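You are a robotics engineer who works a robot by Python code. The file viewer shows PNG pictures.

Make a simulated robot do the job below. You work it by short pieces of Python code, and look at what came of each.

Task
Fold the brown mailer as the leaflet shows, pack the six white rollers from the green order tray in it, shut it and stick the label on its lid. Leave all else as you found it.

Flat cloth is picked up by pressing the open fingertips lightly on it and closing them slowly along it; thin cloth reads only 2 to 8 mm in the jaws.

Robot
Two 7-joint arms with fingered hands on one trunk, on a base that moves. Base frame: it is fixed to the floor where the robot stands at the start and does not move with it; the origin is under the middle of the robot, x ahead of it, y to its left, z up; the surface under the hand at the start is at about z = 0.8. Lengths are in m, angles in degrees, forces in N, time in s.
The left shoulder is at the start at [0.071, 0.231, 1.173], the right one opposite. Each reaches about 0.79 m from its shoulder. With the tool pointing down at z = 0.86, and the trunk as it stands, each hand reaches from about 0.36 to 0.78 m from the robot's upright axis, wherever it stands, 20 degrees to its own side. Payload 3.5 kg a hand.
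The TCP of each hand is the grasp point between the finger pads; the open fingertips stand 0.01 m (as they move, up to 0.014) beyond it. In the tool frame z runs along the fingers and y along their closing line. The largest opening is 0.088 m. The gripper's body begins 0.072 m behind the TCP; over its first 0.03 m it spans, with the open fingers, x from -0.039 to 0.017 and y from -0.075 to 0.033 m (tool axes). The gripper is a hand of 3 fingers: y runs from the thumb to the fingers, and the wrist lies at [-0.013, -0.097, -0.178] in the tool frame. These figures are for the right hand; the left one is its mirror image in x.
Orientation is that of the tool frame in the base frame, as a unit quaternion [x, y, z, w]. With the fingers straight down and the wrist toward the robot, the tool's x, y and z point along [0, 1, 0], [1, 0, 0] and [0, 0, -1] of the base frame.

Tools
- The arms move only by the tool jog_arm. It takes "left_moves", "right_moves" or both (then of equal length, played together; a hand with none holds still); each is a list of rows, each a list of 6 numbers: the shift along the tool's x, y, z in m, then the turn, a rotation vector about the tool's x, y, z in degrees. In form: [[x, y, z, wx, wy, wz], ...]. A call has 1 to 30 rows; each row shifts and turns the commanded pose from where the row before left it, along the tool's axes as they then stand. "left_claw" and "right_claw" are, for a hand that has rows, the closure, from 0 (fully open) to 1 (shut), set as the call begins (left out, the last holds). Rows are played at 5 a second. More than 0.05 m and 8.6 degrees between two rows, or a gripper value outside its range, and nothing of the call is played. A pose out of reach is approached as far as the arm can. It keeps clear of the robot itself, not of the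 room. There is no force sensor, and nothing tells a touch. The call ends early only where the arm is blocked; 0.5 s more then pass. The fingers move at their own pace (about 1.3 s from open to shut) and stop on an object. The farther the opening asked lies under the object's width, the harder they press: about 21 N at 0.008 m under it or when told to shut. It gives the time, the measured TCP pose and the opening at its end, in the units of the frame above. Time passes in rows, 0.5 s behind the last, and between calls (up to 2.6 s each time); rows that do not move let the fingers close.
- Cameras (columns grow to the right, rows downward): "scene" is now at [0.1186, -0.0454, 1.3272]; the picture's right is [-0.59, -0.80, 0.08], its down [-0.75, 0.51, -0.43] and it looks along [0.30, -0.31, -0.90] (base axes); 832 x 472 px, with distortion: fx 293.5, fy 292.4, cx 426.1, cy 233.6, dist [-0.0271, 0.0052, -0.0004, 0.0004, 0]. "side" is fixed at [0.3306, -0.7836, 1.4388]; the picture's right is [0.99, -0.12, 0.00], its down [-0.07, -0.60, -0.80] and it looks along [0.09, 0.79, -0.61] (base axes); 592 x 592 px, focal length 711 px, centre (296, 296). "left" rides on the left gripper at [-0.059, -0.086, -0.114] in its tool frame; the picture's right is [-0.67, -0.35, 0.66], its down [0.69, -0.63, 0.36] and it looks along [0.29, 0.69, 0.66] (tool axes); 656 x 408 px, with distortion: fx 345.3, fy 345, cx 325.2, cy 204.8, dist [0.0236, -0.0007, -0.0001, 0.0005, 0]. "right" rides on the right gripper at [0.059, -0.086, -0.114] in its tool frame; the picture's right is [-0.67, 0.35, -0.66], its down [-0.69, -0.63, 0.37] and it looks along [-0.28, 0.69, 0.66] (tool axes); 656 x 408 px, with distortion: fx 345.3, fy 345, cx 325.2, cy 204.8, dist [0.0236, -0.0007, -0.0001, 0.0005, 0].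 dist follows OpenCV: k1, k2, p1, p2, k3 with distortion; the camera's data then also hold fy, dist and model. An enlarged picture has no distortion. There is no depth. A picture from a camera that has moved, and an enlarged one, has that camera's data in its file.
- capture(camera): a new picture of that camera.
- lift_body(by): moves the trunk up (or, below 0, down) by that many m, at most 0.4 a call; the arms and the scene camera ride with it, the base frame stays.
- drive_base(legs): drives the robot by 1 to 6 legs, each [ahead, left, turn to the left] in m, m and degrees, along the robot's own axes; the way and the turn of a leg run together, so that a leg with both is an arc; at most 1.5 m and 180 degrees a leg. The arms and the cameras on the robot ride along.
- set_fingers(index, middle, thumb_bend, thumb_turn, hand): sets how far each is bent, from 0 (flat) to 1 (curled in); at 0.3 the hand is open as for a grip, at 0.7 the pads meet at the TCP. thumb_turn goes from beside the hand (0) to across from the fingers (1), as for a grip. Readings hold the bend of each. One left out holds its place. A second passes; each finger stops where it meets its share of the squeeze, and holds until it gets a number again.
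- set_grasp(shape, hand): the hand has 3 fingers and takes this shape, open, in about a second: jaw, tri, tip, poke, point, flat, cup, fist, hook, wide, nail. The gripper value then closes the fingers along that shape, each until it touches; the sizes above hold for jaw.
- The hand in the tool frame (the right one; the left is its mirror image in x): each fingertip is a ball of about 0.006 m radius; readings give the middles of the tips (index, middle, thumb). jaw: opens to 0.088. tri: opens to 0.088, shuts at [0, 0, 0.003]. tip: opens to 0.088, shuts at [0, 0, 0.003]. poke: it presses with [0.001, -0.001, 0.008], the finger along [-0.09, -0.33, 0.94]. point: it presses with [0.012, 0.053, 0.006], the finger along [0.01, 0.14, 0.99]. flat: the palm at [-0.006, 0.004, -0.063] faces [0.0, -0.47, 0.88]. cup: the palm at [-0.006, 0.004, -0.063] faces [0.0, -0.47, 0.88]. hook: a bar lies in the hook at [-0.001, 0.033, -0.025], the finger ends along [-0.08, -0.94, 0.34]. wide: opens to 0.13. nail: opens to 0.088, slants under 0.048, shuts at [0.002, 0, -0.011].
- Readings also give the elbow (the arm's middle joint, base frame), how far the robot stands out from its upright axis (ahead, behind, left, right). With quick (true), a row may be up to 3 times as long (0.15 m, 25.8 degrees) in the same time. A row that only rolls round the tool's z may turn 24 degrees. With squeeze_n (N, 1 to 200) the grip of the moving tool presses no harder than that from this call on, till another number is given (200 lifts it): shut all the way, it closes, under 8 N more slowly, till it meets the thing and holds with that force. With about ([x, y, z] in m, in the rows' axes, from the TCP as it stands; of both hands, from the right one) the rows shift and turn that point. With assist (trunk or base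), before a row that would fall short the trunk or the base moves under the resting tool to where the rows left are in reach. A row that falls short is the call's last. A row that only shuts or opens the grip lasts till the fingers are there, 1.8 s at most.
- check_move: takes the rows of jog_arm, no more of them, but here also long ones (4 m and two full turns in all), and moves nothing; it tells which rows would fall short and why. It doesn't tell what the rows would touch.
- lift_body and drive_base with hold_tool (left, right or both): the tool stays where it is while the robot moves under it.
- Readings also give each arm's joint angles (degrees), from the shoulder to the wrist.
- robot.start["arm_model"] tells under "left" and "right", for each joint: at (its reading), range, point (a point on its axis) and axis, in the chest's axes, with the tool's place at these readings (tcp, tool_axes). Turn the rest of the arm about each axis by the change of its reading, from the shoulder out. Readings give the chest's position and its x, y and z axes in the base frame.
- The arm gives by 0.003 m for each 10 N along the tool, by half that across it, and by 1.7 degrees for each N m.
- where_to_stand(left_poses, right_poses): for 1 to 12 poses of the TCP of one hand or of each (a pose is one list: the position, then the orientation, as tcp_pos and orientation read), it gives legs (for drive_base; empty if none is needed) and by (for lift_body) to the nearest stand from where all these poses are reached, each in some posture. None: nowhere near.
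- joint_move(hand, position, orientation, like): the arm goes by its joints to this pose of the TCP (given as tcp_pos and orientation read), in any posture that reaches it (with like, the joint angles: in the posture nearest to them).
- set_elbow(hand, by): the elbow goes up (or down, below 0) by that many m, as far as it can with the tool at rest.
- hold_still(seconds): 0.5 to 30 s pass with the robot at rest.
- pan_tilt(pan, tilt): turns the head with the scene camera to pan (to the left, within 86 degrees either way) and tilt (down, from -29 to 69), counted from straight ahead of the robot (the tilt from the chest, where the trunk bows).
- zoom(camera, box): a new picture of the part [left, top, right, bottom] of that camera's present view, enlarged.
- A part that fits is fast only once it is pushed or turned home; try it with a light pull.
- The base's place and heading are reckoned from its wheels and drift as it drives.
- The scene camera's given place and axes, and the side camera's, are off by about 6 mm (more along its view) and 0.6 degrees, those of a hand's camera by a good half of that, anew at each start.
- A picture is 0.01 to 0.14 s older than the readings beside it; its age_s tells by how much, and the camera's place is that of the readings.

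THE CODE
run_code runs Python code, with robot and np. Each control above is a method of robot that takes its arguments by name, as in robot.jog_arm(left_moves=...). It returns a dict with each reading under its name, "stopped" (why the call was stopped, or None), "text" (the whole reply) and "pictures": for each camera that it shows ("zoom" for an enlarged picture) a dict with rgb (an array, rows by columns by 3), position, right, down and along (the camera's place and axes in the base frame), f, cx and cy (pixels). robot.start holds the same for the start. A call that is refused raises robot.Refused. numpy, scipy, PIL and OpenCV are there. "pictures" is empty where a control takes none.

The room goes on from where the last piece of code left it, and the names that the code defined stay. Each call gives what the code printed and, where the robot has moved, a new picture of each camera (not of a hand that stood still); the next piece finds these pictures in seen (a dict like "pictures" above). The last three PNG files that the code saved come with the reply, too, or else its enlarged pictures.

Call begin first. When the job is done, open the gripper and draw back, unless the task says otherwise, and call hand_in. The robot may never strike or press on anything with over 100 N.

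Request:
begin()

```text
The code runs in /workdir/runs/start0.
t: 0.0
left_tcp_pos: [0.5072, -0.0518, 1.1037]
left_orientation: [0.707, 0.707, 0.0, 0.0]
left_grip_width: 0.0877
left_shape: jaw
left_bend: [0.3, 0.3, 0.3, 0.97]
left_fingertips: [[-0.0044, 0.0491, 0.0023], [0.0092, 0.0495, 0.0033], [-0.0008, -0.0498, 0.0011]]
left_joint angles: [131.0, 34.2, -96.5, 93.5, 111.2, -83.7, 113.1]
left_elbow: [0.3205, 0.2324, 1.3416]
right_tcp_pos: [0.2997, -0.4566, 0.9605]
right_orientation: [0.707, 0.708, -0.001, -0.001]
right_grip_width: 0.0874
right_shape: jaw
right_bend: [0.3, 0.3, 0.3, 0.97]
right_fingertips: [[0.0049, 0.0494, 0.002], [-0.0087, 0.0508, 0.0026], [0.0001, -0.0503, 0.0009]]
right_joint angles: [-66.0, 75.8, 60.9, 133.7, 90.7, -52.5, 35.6]
right_elbow: [-0.079, -0.5138, 1.1911]
trunk travel left (down, up): [-0.225, 0.23]
robot x, y, heading: [-0.0005, -0.0029, -0.1]
stands out: [0.571, 0.23, 0.303, 0.576]
chest position: [0.0138, -0.0019, 1.1487]
chest axes: [[0.9899, 0.0003, -0.1417], [0.0, 1.0, 0.0018], [0.1417, -0.0018, 0.9899]]
head pan, tilt: [-36.7, 58.0]
at 0 s; pictures: scene, right, left, side
```

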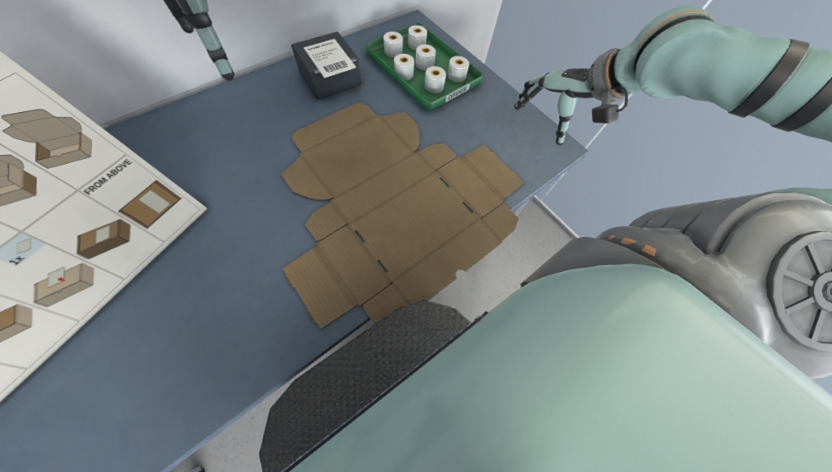

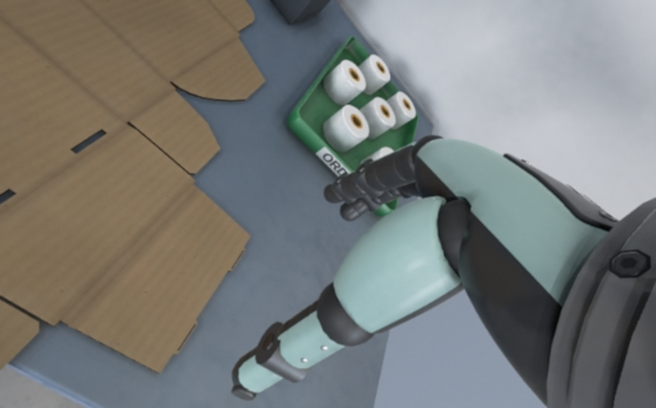

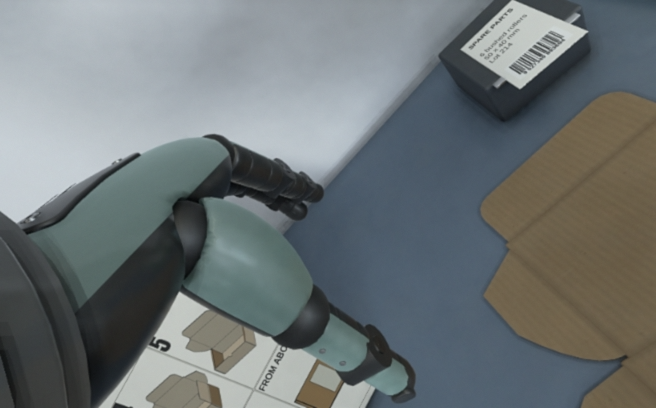

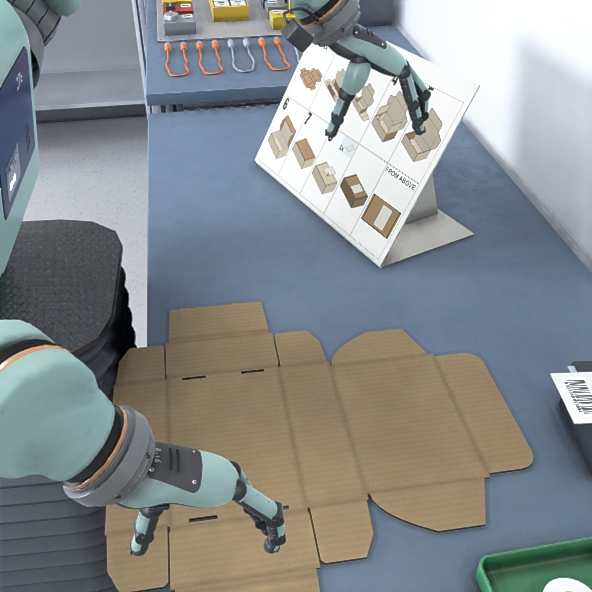

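```python
print(robot.start.keys())
print(robot.start['arm_model'])
r=robot.pan_tilt(pan=25,tilt=35)
print(r['text'])
```

```text
dict_keys(['stopped', 'text', 't', 'left_tcp_pos', 'left_orientation', 'left_grip_width', 'left_shape', 'left_bend', 'left_fingertips', 'left_joint angles', 'left_elbow', 'right_tcp_pos', 'right_orientation', 'right_grip_width', 'right_shape', 'right_bend', 'right_fingertips', 'right_joint angles', 'right_elbow', 'trunk travel left (down, up)', 'robot x, y, heading', 'stands out', 'chest position', 'chest axes', 'head pan, tilt', 'pictures', 'arm_model'])
{'left': {'at': [131.01, 34.2, -96.48, 93.53, 111.21, -83.67, 113.08], 'range': [[-66.0, 170.0], [-23.0, 147.0], [-147.0, 147.0], [2.0, 144.0], [-164.0, 164.0], [-164.0, 164.0], [-172.0, 172.0]], 'point': [[0.0377, 0.175, 0.0006], [0.0526, 0.2327, 0.0321], [0.1177, 0.2413, 0.0942], [0.278, 0.2342, 0.2339], [0.3221, 0.149, 0.2333], [0.3704, -0.0344, 0.1906], [0.4094, -0.0345, 0.1518]], 'axis': [[0.0003, -0.9559, -0.2938], [-0.6576, -0.2216, 0.72], [-0.7203, -0.095, -0.6871], [0.6285, 0.3297, -0.7045], [-0.2486, 0.9434, 0.2197], [-0.9162, 0.3386, -0.2142], [-0.7099, 0.0018, 0.7043]], 'slides': [False, False, False, False, False, False, False], 'tcp': [0.4917, -0.0475, 0.0285], 'tool_axes': [[-0.0003, 1.0, -0.0028], [0.9897, 0.0007, 0.1431], [0.1431, -0.0027, -0.9897]]}, 'right': {'at': [-66.01, 75.76, 60.94, 133.71, 90.68, -52.49, 35.56], 'range': [[-66.0, 170.0], [-23.0, 147.0], [-147.0, 147.0], [2.0, 144.0], [-164.0, 164.0], [-164.0, 164.0], [-172.0, 172.0]], 'point': [[0.0376, -0.171, 0.0013], [0.0193, -0.2349, 0.0126], [-0.0237, -0.3141, 0.0172], [-0.0988, -0.5129, 0.0278], [-0.003, -0.5168, 0.026], [0.1845, -0.466, 0.0196], [0.2236, -0.4661, -0.0191]], 'axis': [[-0.0008, -0.9548, 0.2972],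 [-0.4082, 0.2716, 0.8715], [-0.4767, -0.8776, 0.0503], [0.0213, 0.0456, 0.9987], [0.9646, 0.2615, -0.0326], [0.7097, -0.7045, 0.0068], [0.7094, -0.0021, -0.7048]], 'slides': [False, False, False, False, False, False, False], 'tcp': [0.3057, -0.4538, -0.1426], 'tool_axes': [[0.0001, 1.0, -0.0029], [0.9898, 0.0003, 0.1424], [0.1424, -0.0029, -0.9898]]}}
t: 1.7
left_tcp_pos: [0.5074, -0.0517, 1.1036]
left_orientation: [0.707, 0.707, 0.0, -0.001]
left_grip_width: 0.0877
left_shape: jaw
left_bend: [0.3, 0.3, 0.3, 0.97]
left_fingertips: [[-0.0044, 0.0491, 0.0023], [0.0092, 0.0495, 0.0033], [-0.0008, -0.0498, 0.0011]]
left_joint angles: [131.0, 34.2, -96.5, 93.4, 111.3, -83.7, 113.0]
left_elbow: [0.3231, 0.2344, 1.339]
right_tcp_pos: [0.2999, -0.4571, 0.9607]
right_orientation: [0.707, 0.708, 0.0, -0.001]
right_grip_width: 0.0874
right_shape: jaw
right_bend: [0.3, 0.3, 0.3, 0.97]
right_fingertips: [[0.0049, 0.0494, 0.002], [-0.0087, 0.0508, 0.0026], [0.0001, -0.0503, 0.0009]]
right_joint angles: [-66.0, 75.8, 61.0, 133.5, 90.9, -52.5, 35.4]
right_elbow: [-0.079, -0.5138, 1.1911]
trunk travel left (down, up): [-0.225, 0.23]
robot x, y, heading: [-0.0005, -0.0029, -0.1]
stands out: [0.572, 0.23, 0.303, 0.576]
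chest position: [0.0139, -0.0019, 1.1487]
chest axes: [[0.9899, 0.0002, -0.1417], [0.0, 1.0, 0.0017], [0.1417, -0.0017, 0.9899]]
head pan, tilt: [25.0, 35.0]
at 2 s; pictures: scene, side
```

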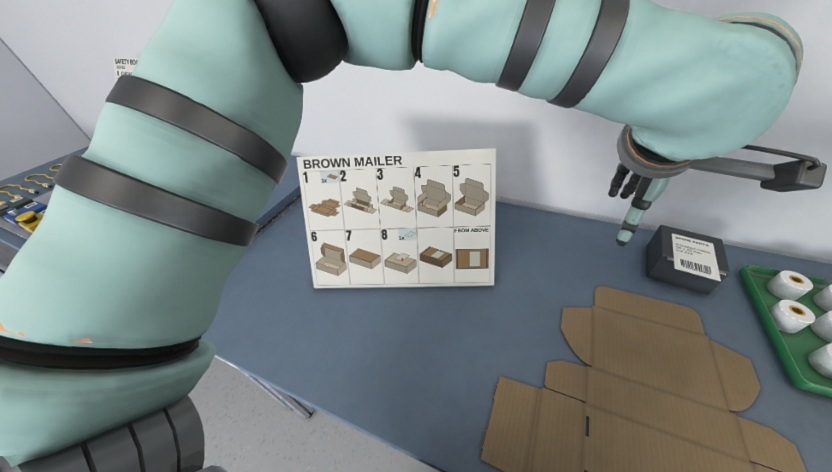

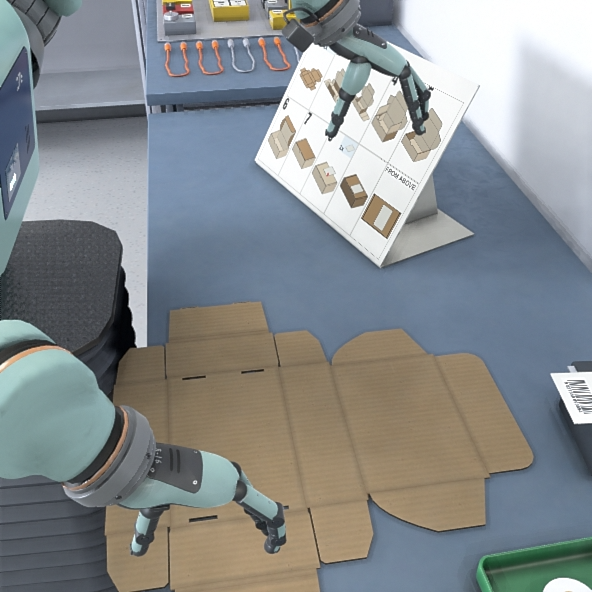

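```python
from PIL import Image
def z(cam,box,name):
    r=robot.zoom(camera=cam,box=box)
    p=r['pictures']['zoom']
    Image.fromarray(p['rgb']).save(name)
    return p
a=z('scene',[295,145,505,295],'a.png')
a=z('scene',[298,162,418,228],'b.png')
a=z('scene',[390,162,500,228],'c.png')
print(a['rgb'].shape)
```

```text
(474, 832, 3)
at 2 s; pictures: a.png, b.png, c.png
```

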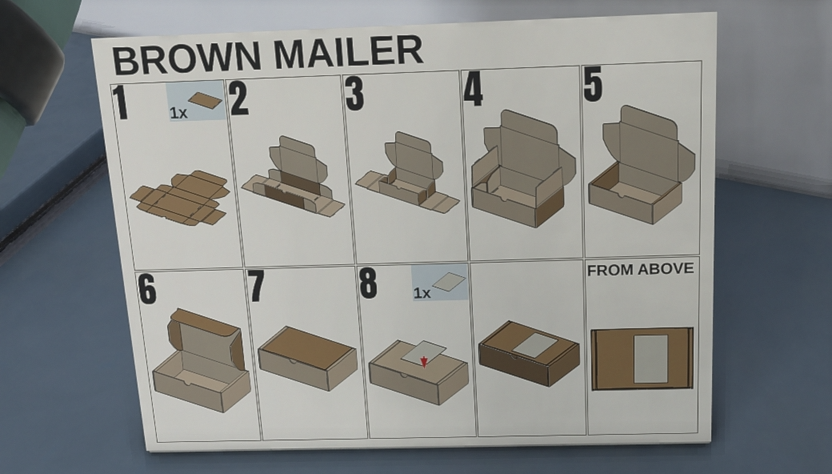

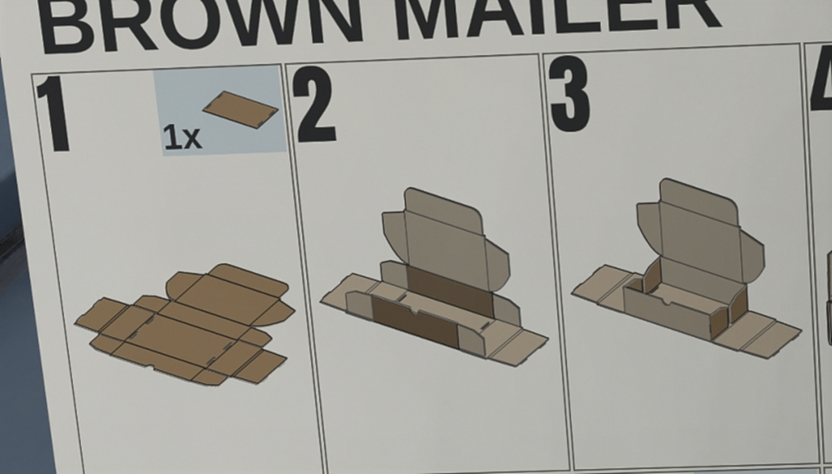

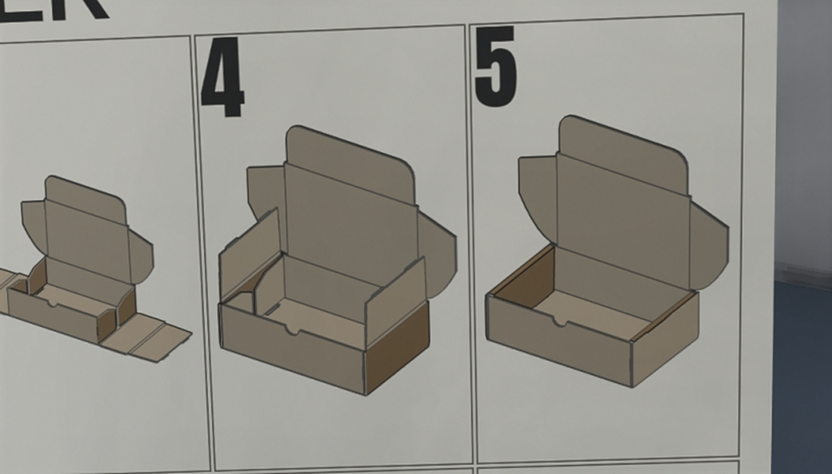

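```python
a=z('scene',[305,225,425,291],'a.png')
a=z('scene',[380,222,500,288],'b.png')
a=z('side',[240,20,500,280],'c.png')
```

```text
at 2 s; pictures: a.png, b.png, c.png
```

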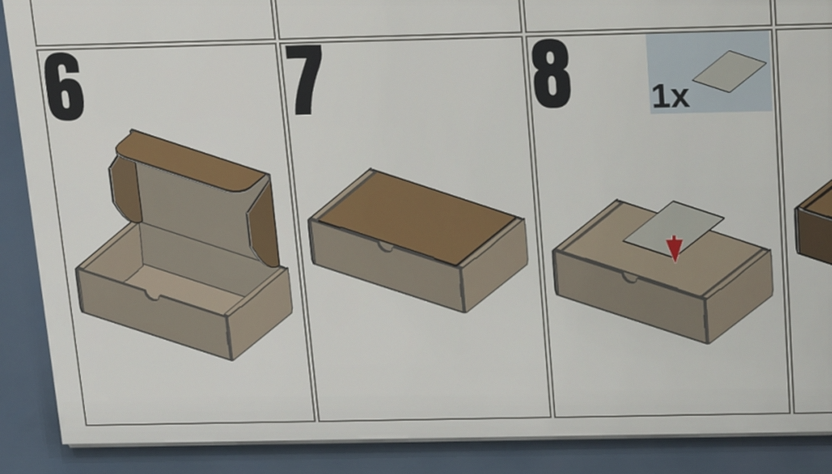

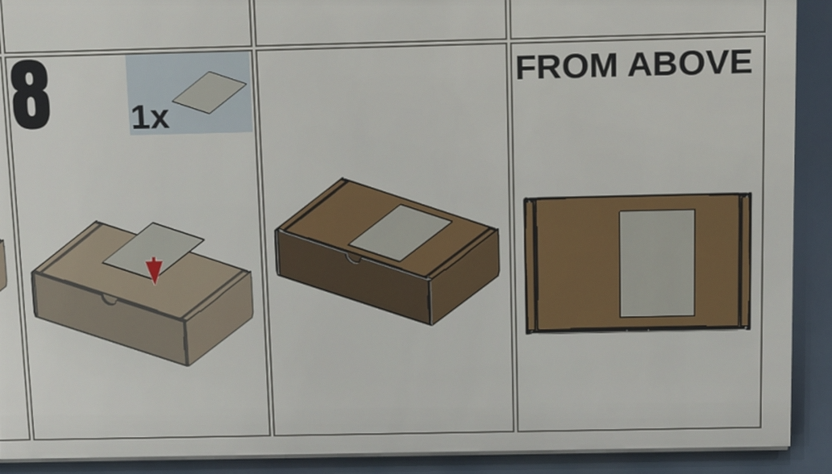

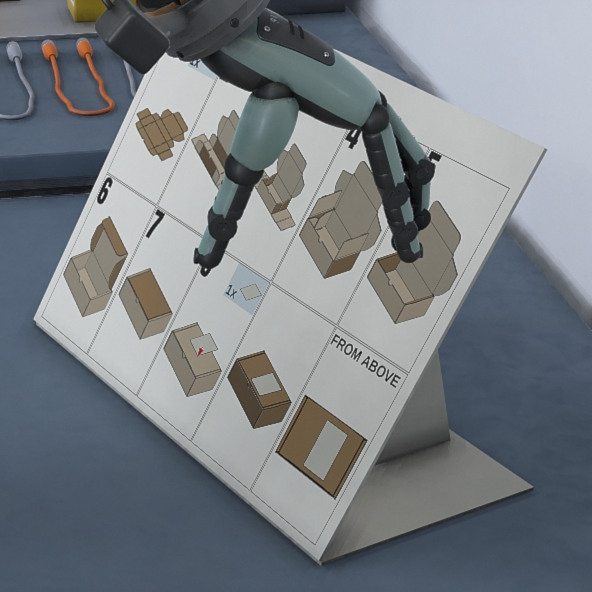

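```python
r=robot.pan_tilt(pan=-25,tilt=55)
print({k:(v if k!='rgb' else v.shape) for k,v in r['pictures']['scene'].items()})
print({k:(v if k!='rgb' else v.shape) for k,v in r['pictures']['side'].items()})
import time; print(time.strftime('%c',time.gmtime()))
```

```text
Traceback (most recent call last):
  File "code4", line 2, in <module>
    print({k:(v if k!='rgb' else v.shape) for k,v in r['pictures']['scene'].items()})
                                                     ~~~~~~~~~~~~~^^^^^^^^^
KeyError: 'scene'
at 3 s; pictures: scene, side
```

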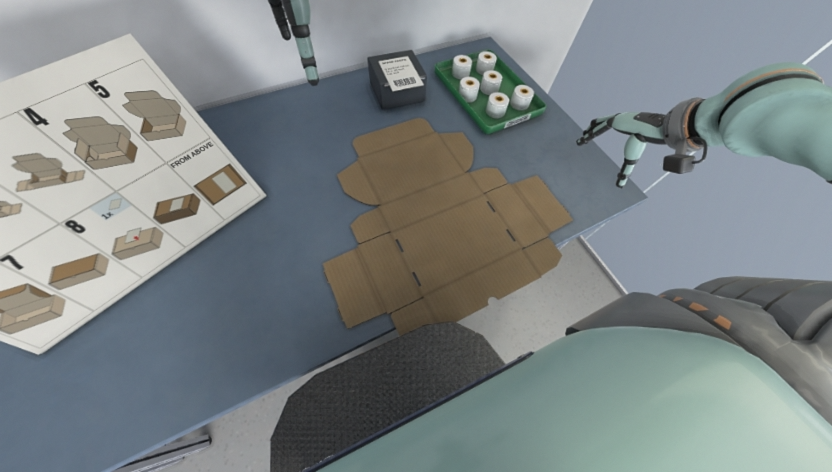

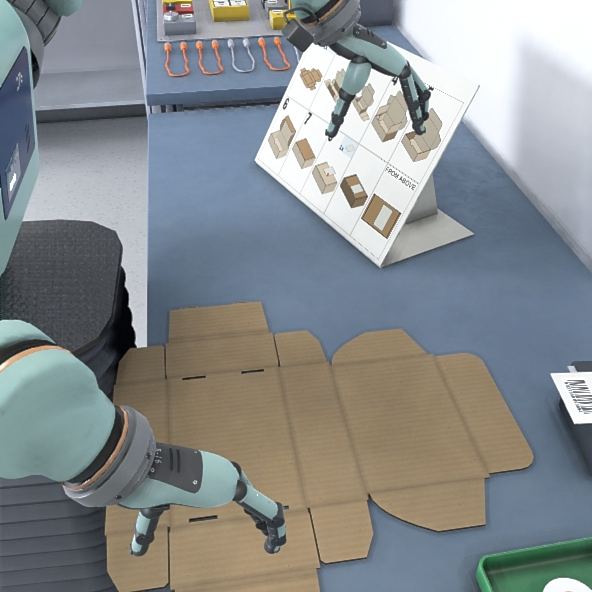

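```python
for c in seen: print(c,{k:(v if k!='rgb' else v.shape) for k,v in seen[c].items()})
A=z('scene',[300,95,600,345],'a.png')
print({k:(v if k!='rgb' else v.shape) for k,v in A.items()})
B=z('scene',[350,30,560,150],'b.png')
C=z('side',[90,280,592,592],'c.png')
print({k:(v if k!='rgb' else v.shape) for k,v in C.items()})
```

```text
scene {'position': array([ 0.1297, -0.0342,  1.3295]), 'right': array([-0.4177, -0.9067,  0.0582]), 'down': array([-0.8167,  0.3466, -0.4613]), 'along': array([ 0.3981, -0.2402, -0.8854]), 'f': 293.5, 'cx': 426.1, 'cy': 233.6, 'fy': 292.4, 'dist': array([-0.0271,  0.0052, -0.0004,  0.0004,  0.    ]), 'model': 'radial', 'age_s': 0.054, 'rgb': (472, 832, 3)}
right {'position': array([ 0.2143, -0.3998,  1.0742]), 'right': array([ 0.3515, -0.6715,  0.6524]), 'down': array([-0.6301, -0.6851, -0.3656]), 'along': array([ 0.6924, -0.2825, -0.6639]), 'f': 345.3, 'cx': 325.2, 'cy': 204.8, 'fy': 345.0, 'dist': array([ 0.0236, -0.0007, -0.0001,  0.0005,  0.    ]), 'model': 'radial', 'age_s': 0.038, 'rgb': (408, 656, 3)}
left {'position': array([ 0.4219, -0.1099,  1.2185]), 'right': array([-0.3492, -0.669 , -0.6562]), 'down': array([-0.6297,  0.6861, -0.3644]), 'along': array([ 0.694 ,  0.286 , -0.6608]), 'f': 345.3, 'cx': 325.2, 'cy': 204.8, 'fy': 345.0, 'dist': array([ 0.0236, -0.0007, -0.0001,  0.0005,  0.    ]), 'model': 'radial', 'age_s': 0.039, 'rgb': (408, 656, 3)}
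side {'position': array([ 0.3306, -0.7836,  1.4388]), 'right': array([ 0.9931, -0.1175,  0.    ]), 'down': array([-0.0712, -0.6019, -0.7954]), 'along': array([ 0.0934,  0.7899, -0.6061]), 'f': 711.3, 'cx': 296.0, 'cy': 296.0, 'age_s': 0.054, 'rgb': (592, 592, 3)}
{'position': array([ 0.1297, -0.0342,  1.3295]), 'right': array([-0.4177, -0.9067,  0.0582]), 'down': array([-0.8167,  0.3466, -0.4613]), 'along': array([ 0.3981, -0.2402, -0.8854]), 'f': 546.6, 'cx': 370.5, 'cy': 262.5, 'age_s': 0.054, 'rgb': (474, 832, 3)}
{'position': array([ 0.3306, -0.7836,  1.4388]), 'right': array([ 0.9931, -0.1175,  0.    ]), 'down': array([-0.0712, -0.6019, -0.7954]), 'along': array([ 0.0934,  0.7899, -0.6061]), 'f': 838.8, 'cx': 242.9, 'cy': 242.9, 'age_s': 0.054, 'rgb': (592, 592, 3)}
at 3 s; pictures: a.png, b.png, c.png
```

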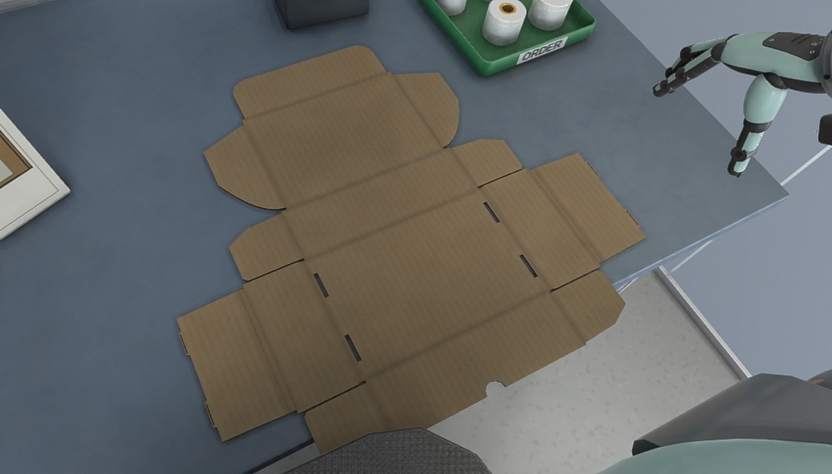

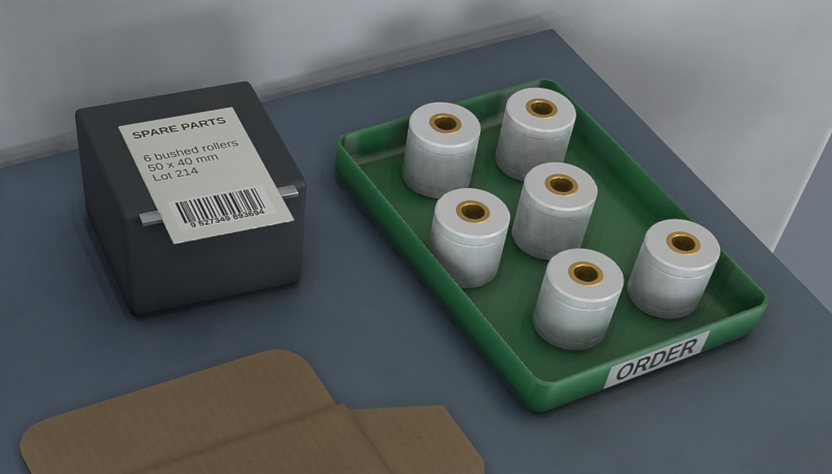

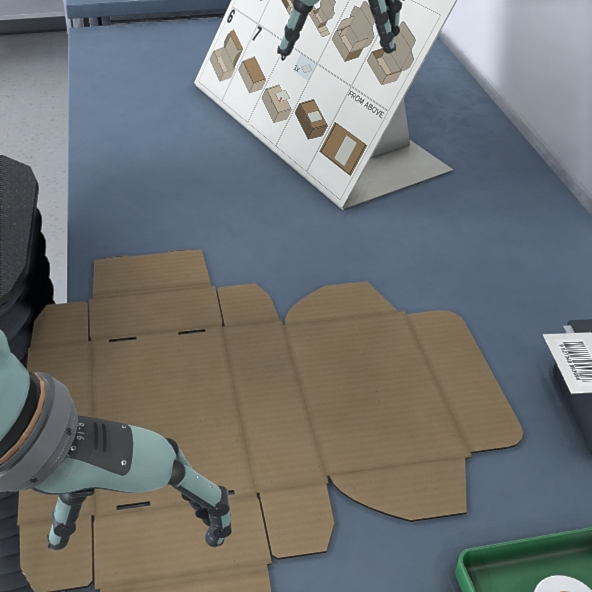

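```python
import cv2
from scipy.spatial.transform import Rotation as Rot
np.set_printoptions(precision=4,suppress=True,linewidth=160)
def ray(p,u,v):
    fx=p['f']; fy=p.get('fy',fx)
    if 'dist' in p and p['dist'] is not None:
        K=np.array([[fx,0,p['cx']],[0,fy,p['cy']],[0,0,1.]])
        x,y=cv2.undistortPoints(np.array([[[u,v]]],float),K,np.array(p['dist'],float))[0,0]
    else:
        x=(u-p['cx'])/fx; y=(v-p['cy'])/fy
    d=np.array(p['along'])+x*np.array(p['right'])+y*np.array(p['down'])
    return np.array(p['position']),d/np.linalg.norm(d)
def onz(p,u,v,z):
    o,d=ray(p,u,v); return o+d*(z-o[2])/d[2]
def onplane(p,u,v,pt,n):
    o,d=ray(p,u,v); n=np.array(n,float); return o+d*((np.array(pt)-o)@n)/(d@n)
def proj(p,X):
    X=np.atleast_2d(np.array(X,float))-np.array(p['position'])
    c=np.stack([X@np.array(p['right']),X@np.array(p['down']),X@np.array(p['along'])],1)
    x=c[:,0]/c[:,2]; y=c[:,1]/c[:,2]
    if 'dist' in p and p['dist'] is not None:
        k1,k2,p1,p2,k3=p['dist']; r2=x*x+y*y; f=1+k1*r2+k2*r2**2+k3*r2**3
        x,y=x*f+2*p1*x*y+p2*(r2+2*x*x), y*f+p1*(r2+2*y*y)+2*p2*x*y
    return np.stack([p['f']*x+p['cx'],p.get('fy',p['f'])*y+p['cy']],1)
def tri(*obs):
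    M=np.zeros((3,3));b=np.zeros(3);rs=[]
    for p,u,v in obs:
        o,d=ray(p,u,v); P=np.eye(3)-np.outer(d,d); M+=P;b+=P@o;rs.append((o,P))
    X=np.linalg.solve(M,b)
    return X,[round(float(np.linalg.norm(P@(X-o))),4) for o,P in rs]
pairs={'Lwing far-left back':((178,318),(202,250)),'Lwing front':((222,441),(94,260)),
'L back ear notch':((303,260),(224,326)),'L lid/back':((286,209),(285,322)),'R lid/back':((446,149),(329,477)),
'R lidflap tip':((440,73),(466,514)),'R ear base':((478,187),(259,493)),'L lidflap tip':((204,152),(369,282)),'slotL back':((321,285),(192,332)),'slotL front':((353,348),(123,340)),'slotR front':((529,266),(133,506))}
for k,(a,c) in pairs.items():
    print(k,tri((A,*a),(C,*c)))
```

```text
Lwing far-left back (array([0.3781, 0.027 , 0.8121]), [0.0025, 0.0025])
Lwing front (array([0.2478, 0.0238, 0.8108]), [0.0027, 0.0027])
L back ear notch (array([ 0.3913, -0.1103,  0.8111]), [0.0022, 0.0022])
L lid/back (array([ 0.4571, -0.1158,  0.8144]), [0.0015, 0.0015])
R lid/back (array([ 0.4643, -0.3227,  0.8142]), [0.0014, 0.0014])
R lidflap tip (array([ 0.5752, -0.3744,  0.8157]), [0.0031, 0.0031])
R ear base (array([ 0.4004, -0.3315,  0.8135]), [0.0022, 0.0022])
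L lidflap tip (array([ 0.5663, -0.0567,  0.8131]), [0.0029, 0.0029])
slotL back (array([ 0.356 , -0.1166,  0.812 ]), [0.0024, 0.0024])
slotL front (array([ 0.2812, -0.1195,  0.8107]), [0.0019, 0.0019])
slotR front (array([ 0.2891, -0.3317,  0.8126]), [0.0018, 0.0018])
at 3 s; pictures: none, as the robot has not moved
```

```python
def ortho(p,z,x0,x1,y0,y1,res=0.0006,grid=0.05):
    # picture: up=+x, right=-y
    xs=np.arange(x1,x0,-res); ys=np.arange(y1,y0,-res)
    Xg,Yg=np.meshgrid(xs,ys,indexing='ij')
    uv=proj(p,np.stack([Xg.ravel(),Yg.ravel(),np.full(Xg.size,z)],1)).astype(np.float32)
    im=cv2.remap(p['rgb'],uv[:,0].reshape(Xg.shape),uv[:,1].reshape(Xg.shape),cv2.INTER_CUBIC)
    im=np.ascontiguousarray(im)
    if grid:
        ov=im.copy()
        for x in np.arange(np.ceil(x0/grid)*grid,x1,grid):
            r=int(round((x1-x)/res)); cv2.line(ov,(0,r),(im.shape[1],r),(255,255,0),1); cv2.putText(im,'%.2f'%x,(2,r-2),0,0.4,(255,255,0),1);cv2.putText(ov,'%.2f'%x,(2,r-2),0,0.4,(255,255,0),1)
        for y in np.arange(np.ceil(y0/grid)*grid,y1,grid):
            c=int(round((y1-y)/res)); cv2.line(ov,(c,0),(c,im.shape[0]),(255,255,0),1); cv2.putText(im,'%.2f'%y,(c+2,12),0,0.4,(255,255,0),1);cv2.putText(ov,'%.2f'%y,(c+2,12),0,0.4,(255,255,0),1)
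        im=cv2.addWeighted(im,0.7,ov,0.3,0)
    return im
def save(im,n): Image.fromarray(im).save(n)
save(ortho(A,0.812,0.15,0.70,-0.52,0.08),'a.png')
S=robot.capture(camera='scene')['pictures']['scene']
save(ortho(S,0.812,0.1,1.0,-0.8,0.5,res=0.0012,grid=0.1),'b.png')
```

```text
at 3 s; pictures: a.png, b.png
```

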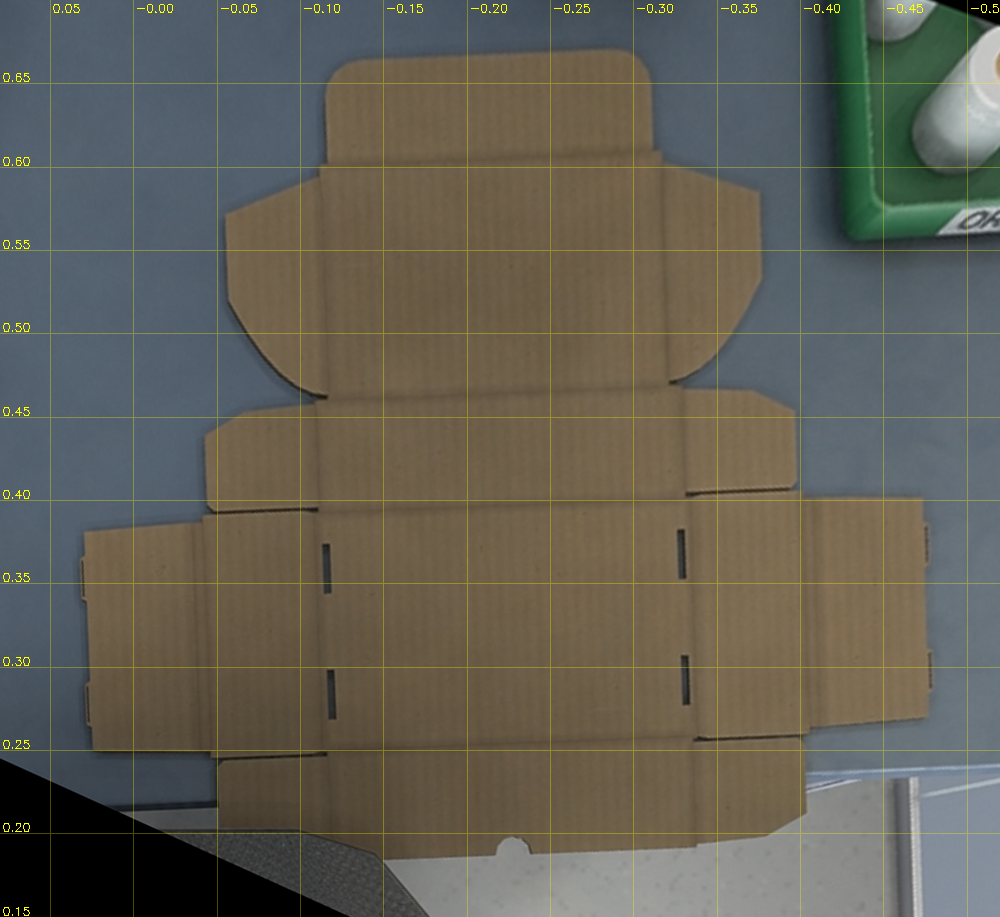

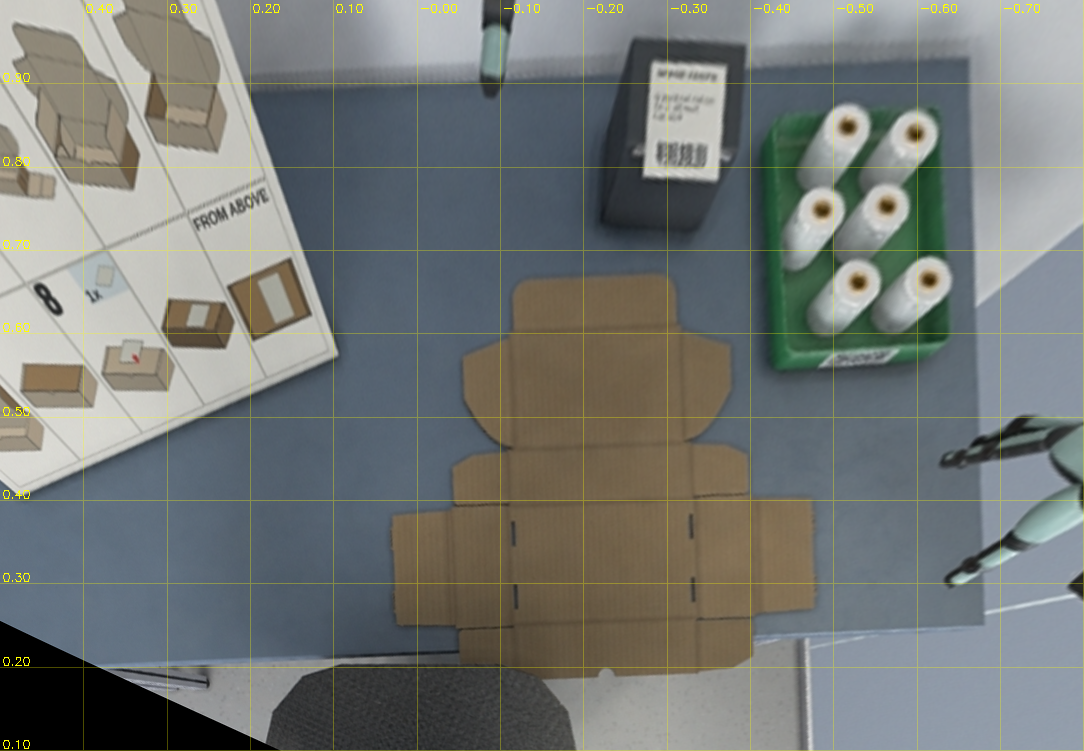

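```python
ims=[]
for pan,tilt in [(-86,40),(86,40),(-50,20),(0,10)]:
    robot.pan_tilt(pan=pan,tilt=tilt)
    ims.append(robot.capture(camera='scene')['pictures']['scene']['rgb'])
save(np.vstack([np.hstack(ims[:2]),np.hstack(ims[2:])]),'a.png')
r=robot.pan_tilt(pan=0,tilt=50)
```

```text
at 14 s; pictures: scene, side, a.png
```

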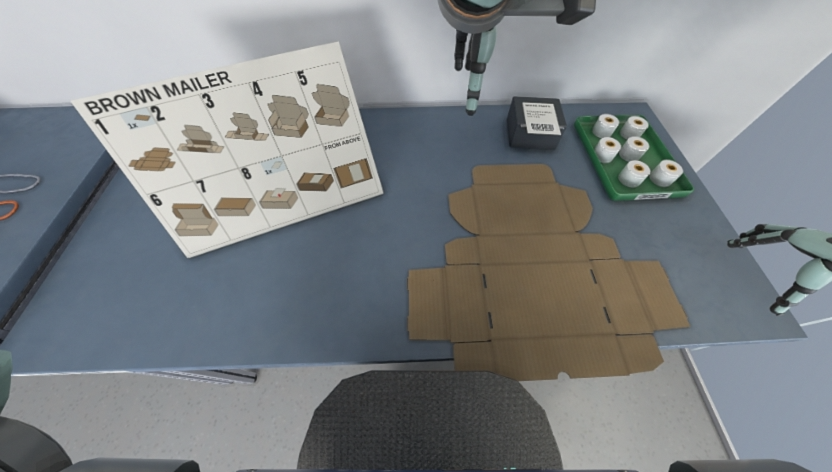

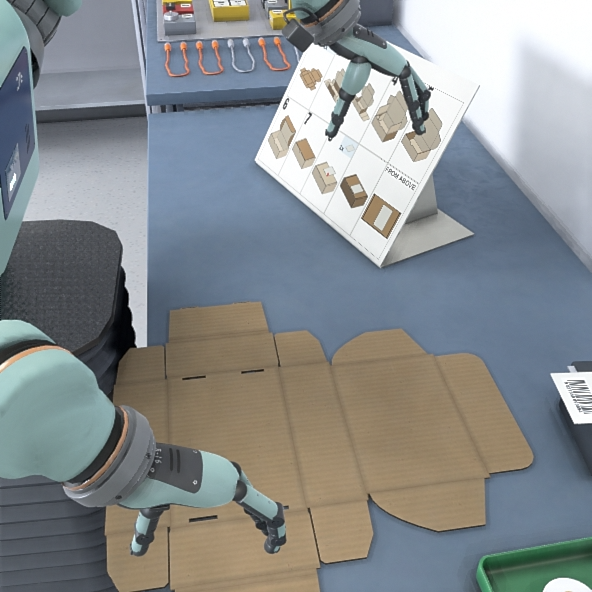

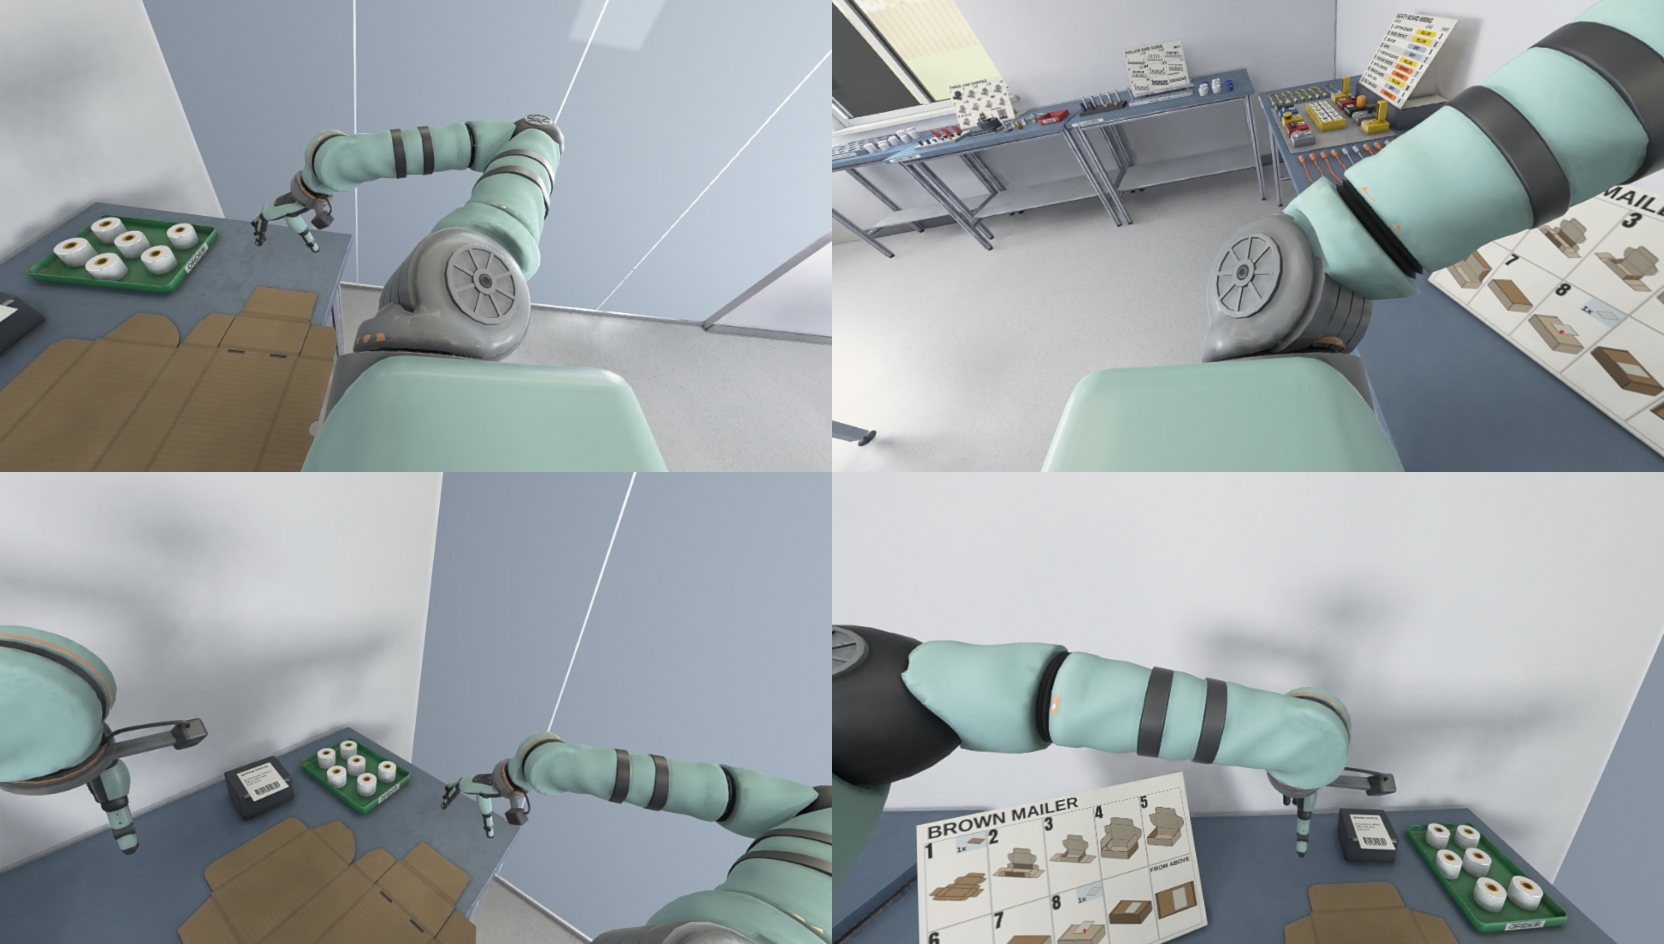

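```python
S0=seen['scene']; SD=seen['side']
print('shelf',tri((S0,372,371),(SD,75,220)), tri((S0,341,380),(SD,60,221)))
print('shelf2',tri((S0,372,371),(SD,115,231)),tri((S0,341,380),(SD,85,221)))
print('table corners',[onz(S0,*q,0.808) for q in [(806,336),(648,103),(100,370),(400,103)]])
robot.pan_tilt(pan=-86,tilt=40)
W=robot.capture(camera='scene')['pictures']['scene']
print([onz(W,*q,0.0) for q in [(360,290),(600,316),(700,330)]])
r=robot.pan_tilt(pan=0,tilt=50)
```

```text
shelf (array([0.1612, 0.0534, 0.9578]), [0.0254, 0.0254]) (array([0.1435, 0.0878, 0.9419]), [0.0357, 0.0357])
shelf2 (array([0.1859, 0.0672, 0.9212]), [0.0039, 0.0039]) (array([0.1588, 0.0983, 0.9271]), [0.0204, 0.0204])
table corners [array([ 0.2535, -0.6757,  0.808 ]), array([ 0.9284, -0.6626,  0.808 ]), array([0.1987, 0.5467, 0.808 ]), array([0.9226, 0.0757, 0.808 ])]
[array([ 0.3292, -1.1234,  0.    ]), array([-1.1097, -1.186 ,  0.    ]), array([-1.7648, -1.1861,  0.    ])]
at 18 s; pictures: scene, side
```

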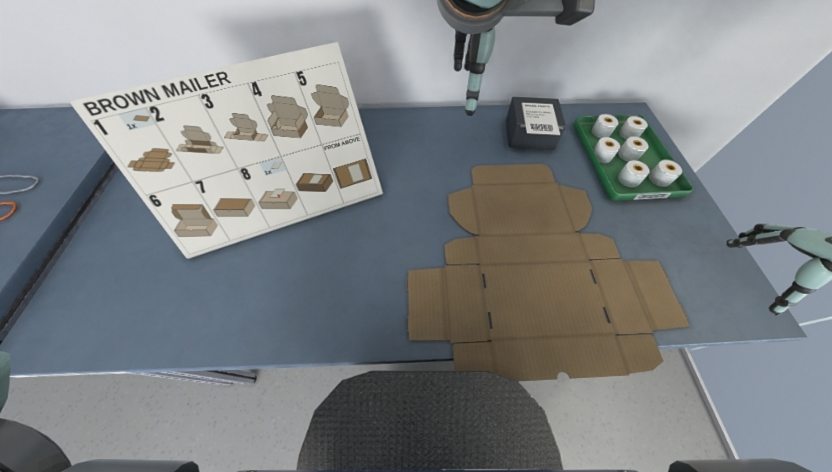

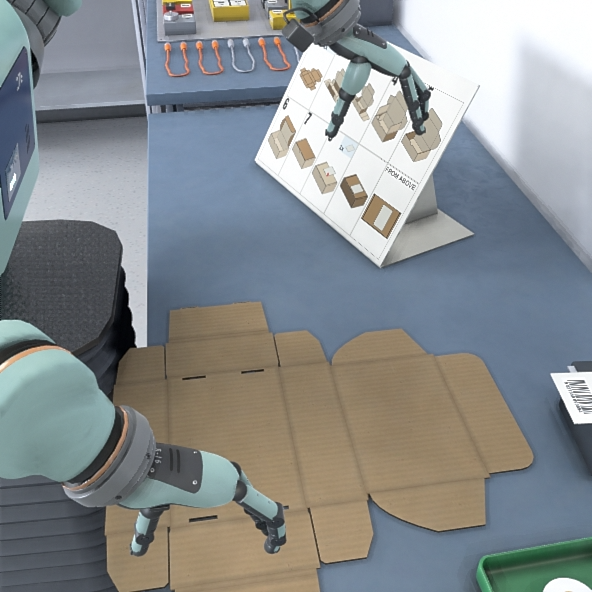

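```python
r=robot.drive_base(legs=[[-0.2,0,0],[0,-0.24,0],[0,0,2.3]])
print(r['text'])
r=robot.pan_tilt(pan=0,tilt=42)
```

```text
t: 21.4
left_tcp_pos: [0.3138, -0.268, 1.1041]
left_orientation: [0.691, 0.723, -0.001, -0.001]
left_grip_width: 0.0877
left_shape: jaw
left_bend: [0.3, 0.3, 0.3, 0.97]
left_fingertips: [[-0.0044, 0.0491, 0.0023], [0.0092, 0.0495, 0.0033], [-0.0008, -0.0498, 0.0011]]
left_joint angles: [131.0, 34.2, -96.5, 93.4, 111.3, -83.7, 112.9]
left_elbow: [0.1165, 0.0038, 1.3382]
right_tcp_pos: [0.1231, -0.6829, 0.9602]
right_orientation: [0.691, 0.723, -0.001, -0.001]
right_grip_width: 0.0874
right_shape: jaw
right_bend: [0.3, 0.3, 0.3, 0.97]
right_fingertips: [[0.0049, 0.0494, 0.002], [-0.0087, 0.0508, 0.0026], [0.0001, -0.0503, 0.0009]]
right_joint angles: [-66.0, 75.8, 60.9, 133.7, 90.8, -52.5, 35.5]
right_elbow: [-0.2515, -0.7573, 1.1877]
trunk travel left (down, up): [-0.225, 0.23]
robot x, y, heading: [-0.1979, -0.2436, 2.4]
stands out: [0.572, 0.233, 0.304, 0.575]
chest position: [-0.182, -0.2411, 1.1485]
chest axes: [[0.9889, 0.0436, -0.1418], [-0.0439, 0.999, 0.0011], [0.1417, 0.0051, 0.9899]]
head pan, tilt: [-0.1, 50.0]
at 23 s; pictures: scene, right, left, side
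```

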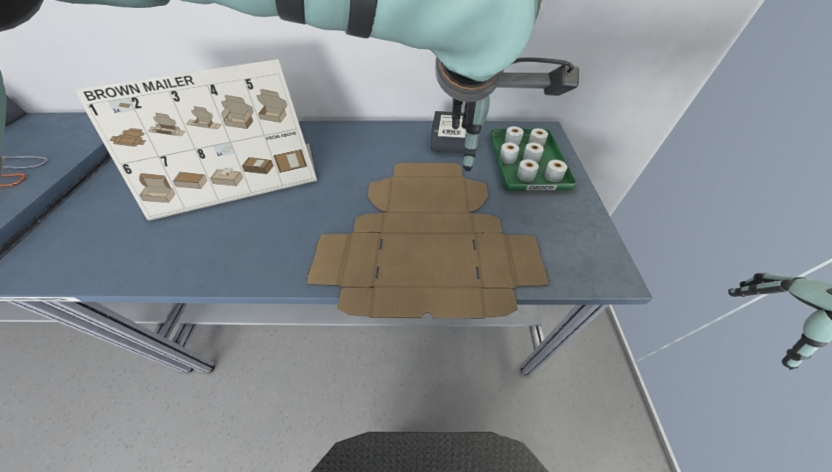

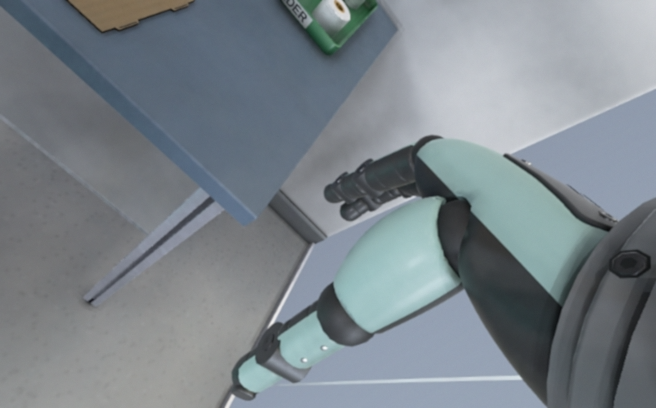

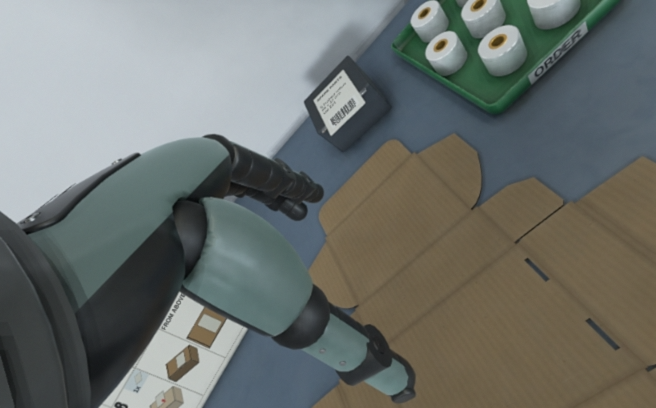

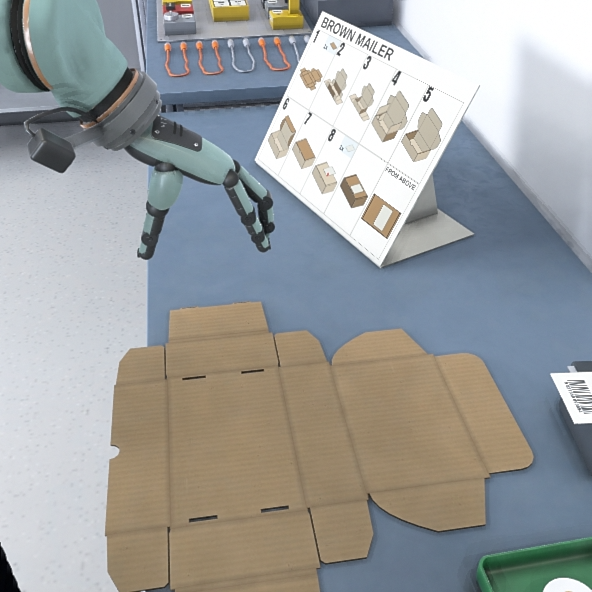

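```python
ST={}
def upd(r):
    for k,v in r.items():
        if k not in('pictures','text'): ST[k]=v
    return r
upd(r)
print(r['left_tcp_pos'],r['left_orientation'],r['left_fingertips'])
ims=[]
for sh in ['jaw','nail','poke','point','flat','hook','tip','fist']:
    r=upd(robot.set_grasp(shape=sh,hand='left'))
    print(sh,r['left_bend'],r['left_fingertips'],r['left_grip_width'])
    p=robot.zoom(camera='side',box=[100,80,300,280])['pictures']['zoom']
    im=cv2.resize(p['rgb'],(450,450)); cv2.putText(im,sh,(10,30),0,1,(255,0,0),2); ims.append(im)
save(np.vstack([np.hstack(ims[:4]),np.hstack(ims[4:])]),'a.png')
```

```text
[0.3131, -0.2689, 1.1035] [0.692, 0.722, 0.0, -0.002] [[-0.0044, 0.0491, 0.0023], [0.0092, 0.0495, 0.0033], [-0.0008, -0.0498, 0.0011]]
jaw [0.3, 0.3, 0.3, 0.97] [[-0.0044, 0.0491, 0.0023], [0.0092, 0.0495, 0.0033], [-0.0008, -0.0498, 0.0011]] 0.0877
nail [0.31, 0.9, 0.33, 0.97] [[-0.0011, 0.0478, 0.002], [0.0074, -0.0026, -0.0348], [-0.0008, -0.0498, 0.0011]] 0.086
poke [0.67, 0.89, 1.0, 0.91] [[-0.0009, 0.0038, 0.0034], [0.008, -0.0032, -0.0343], [-0.0107, 0.0013, -0.0335]] 0.0
point [0.26, 0.96, 1.0, 0.63] [[-0.0112, 0.0527, 0.0019], [0.0084, -0.0071, -0.0444], [-0.0161, 0.0279, -0.0234]] 0.0
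flat [0.03, 0.06, 0.33, 0.21] [[-0.0103, 0.0779, -0.018], [0.0093, 0.0815, -0.0101], [-0.0336, 0.0468, -0.0389]] 0.0805
hook [0.58, 0.5, 0.75, 0.14] [[-0.0074, 0.0282, -0.0132], [0.0087, 0.032, -0.0069], [-0.0402, 0.0412, -0.0348]] 0.0403
tip [0.32, 0.91, 0.34, 0.92] [[-0.0004, 0.049, 0.0016], [0.0087, -0.0034, -0.037], [-0.0069, -0.0453, 0.003]] 0.076
fist [0.97, 0.97, 0.9, 0.65] [[-0.005, -0.0051, -0.0456], [0.0081, -0.0059, -0.0444], [-0.0162, 0.0181, -0.0167]] 0.0004
at 33 s; pictures: scene, left, side, a.png
```

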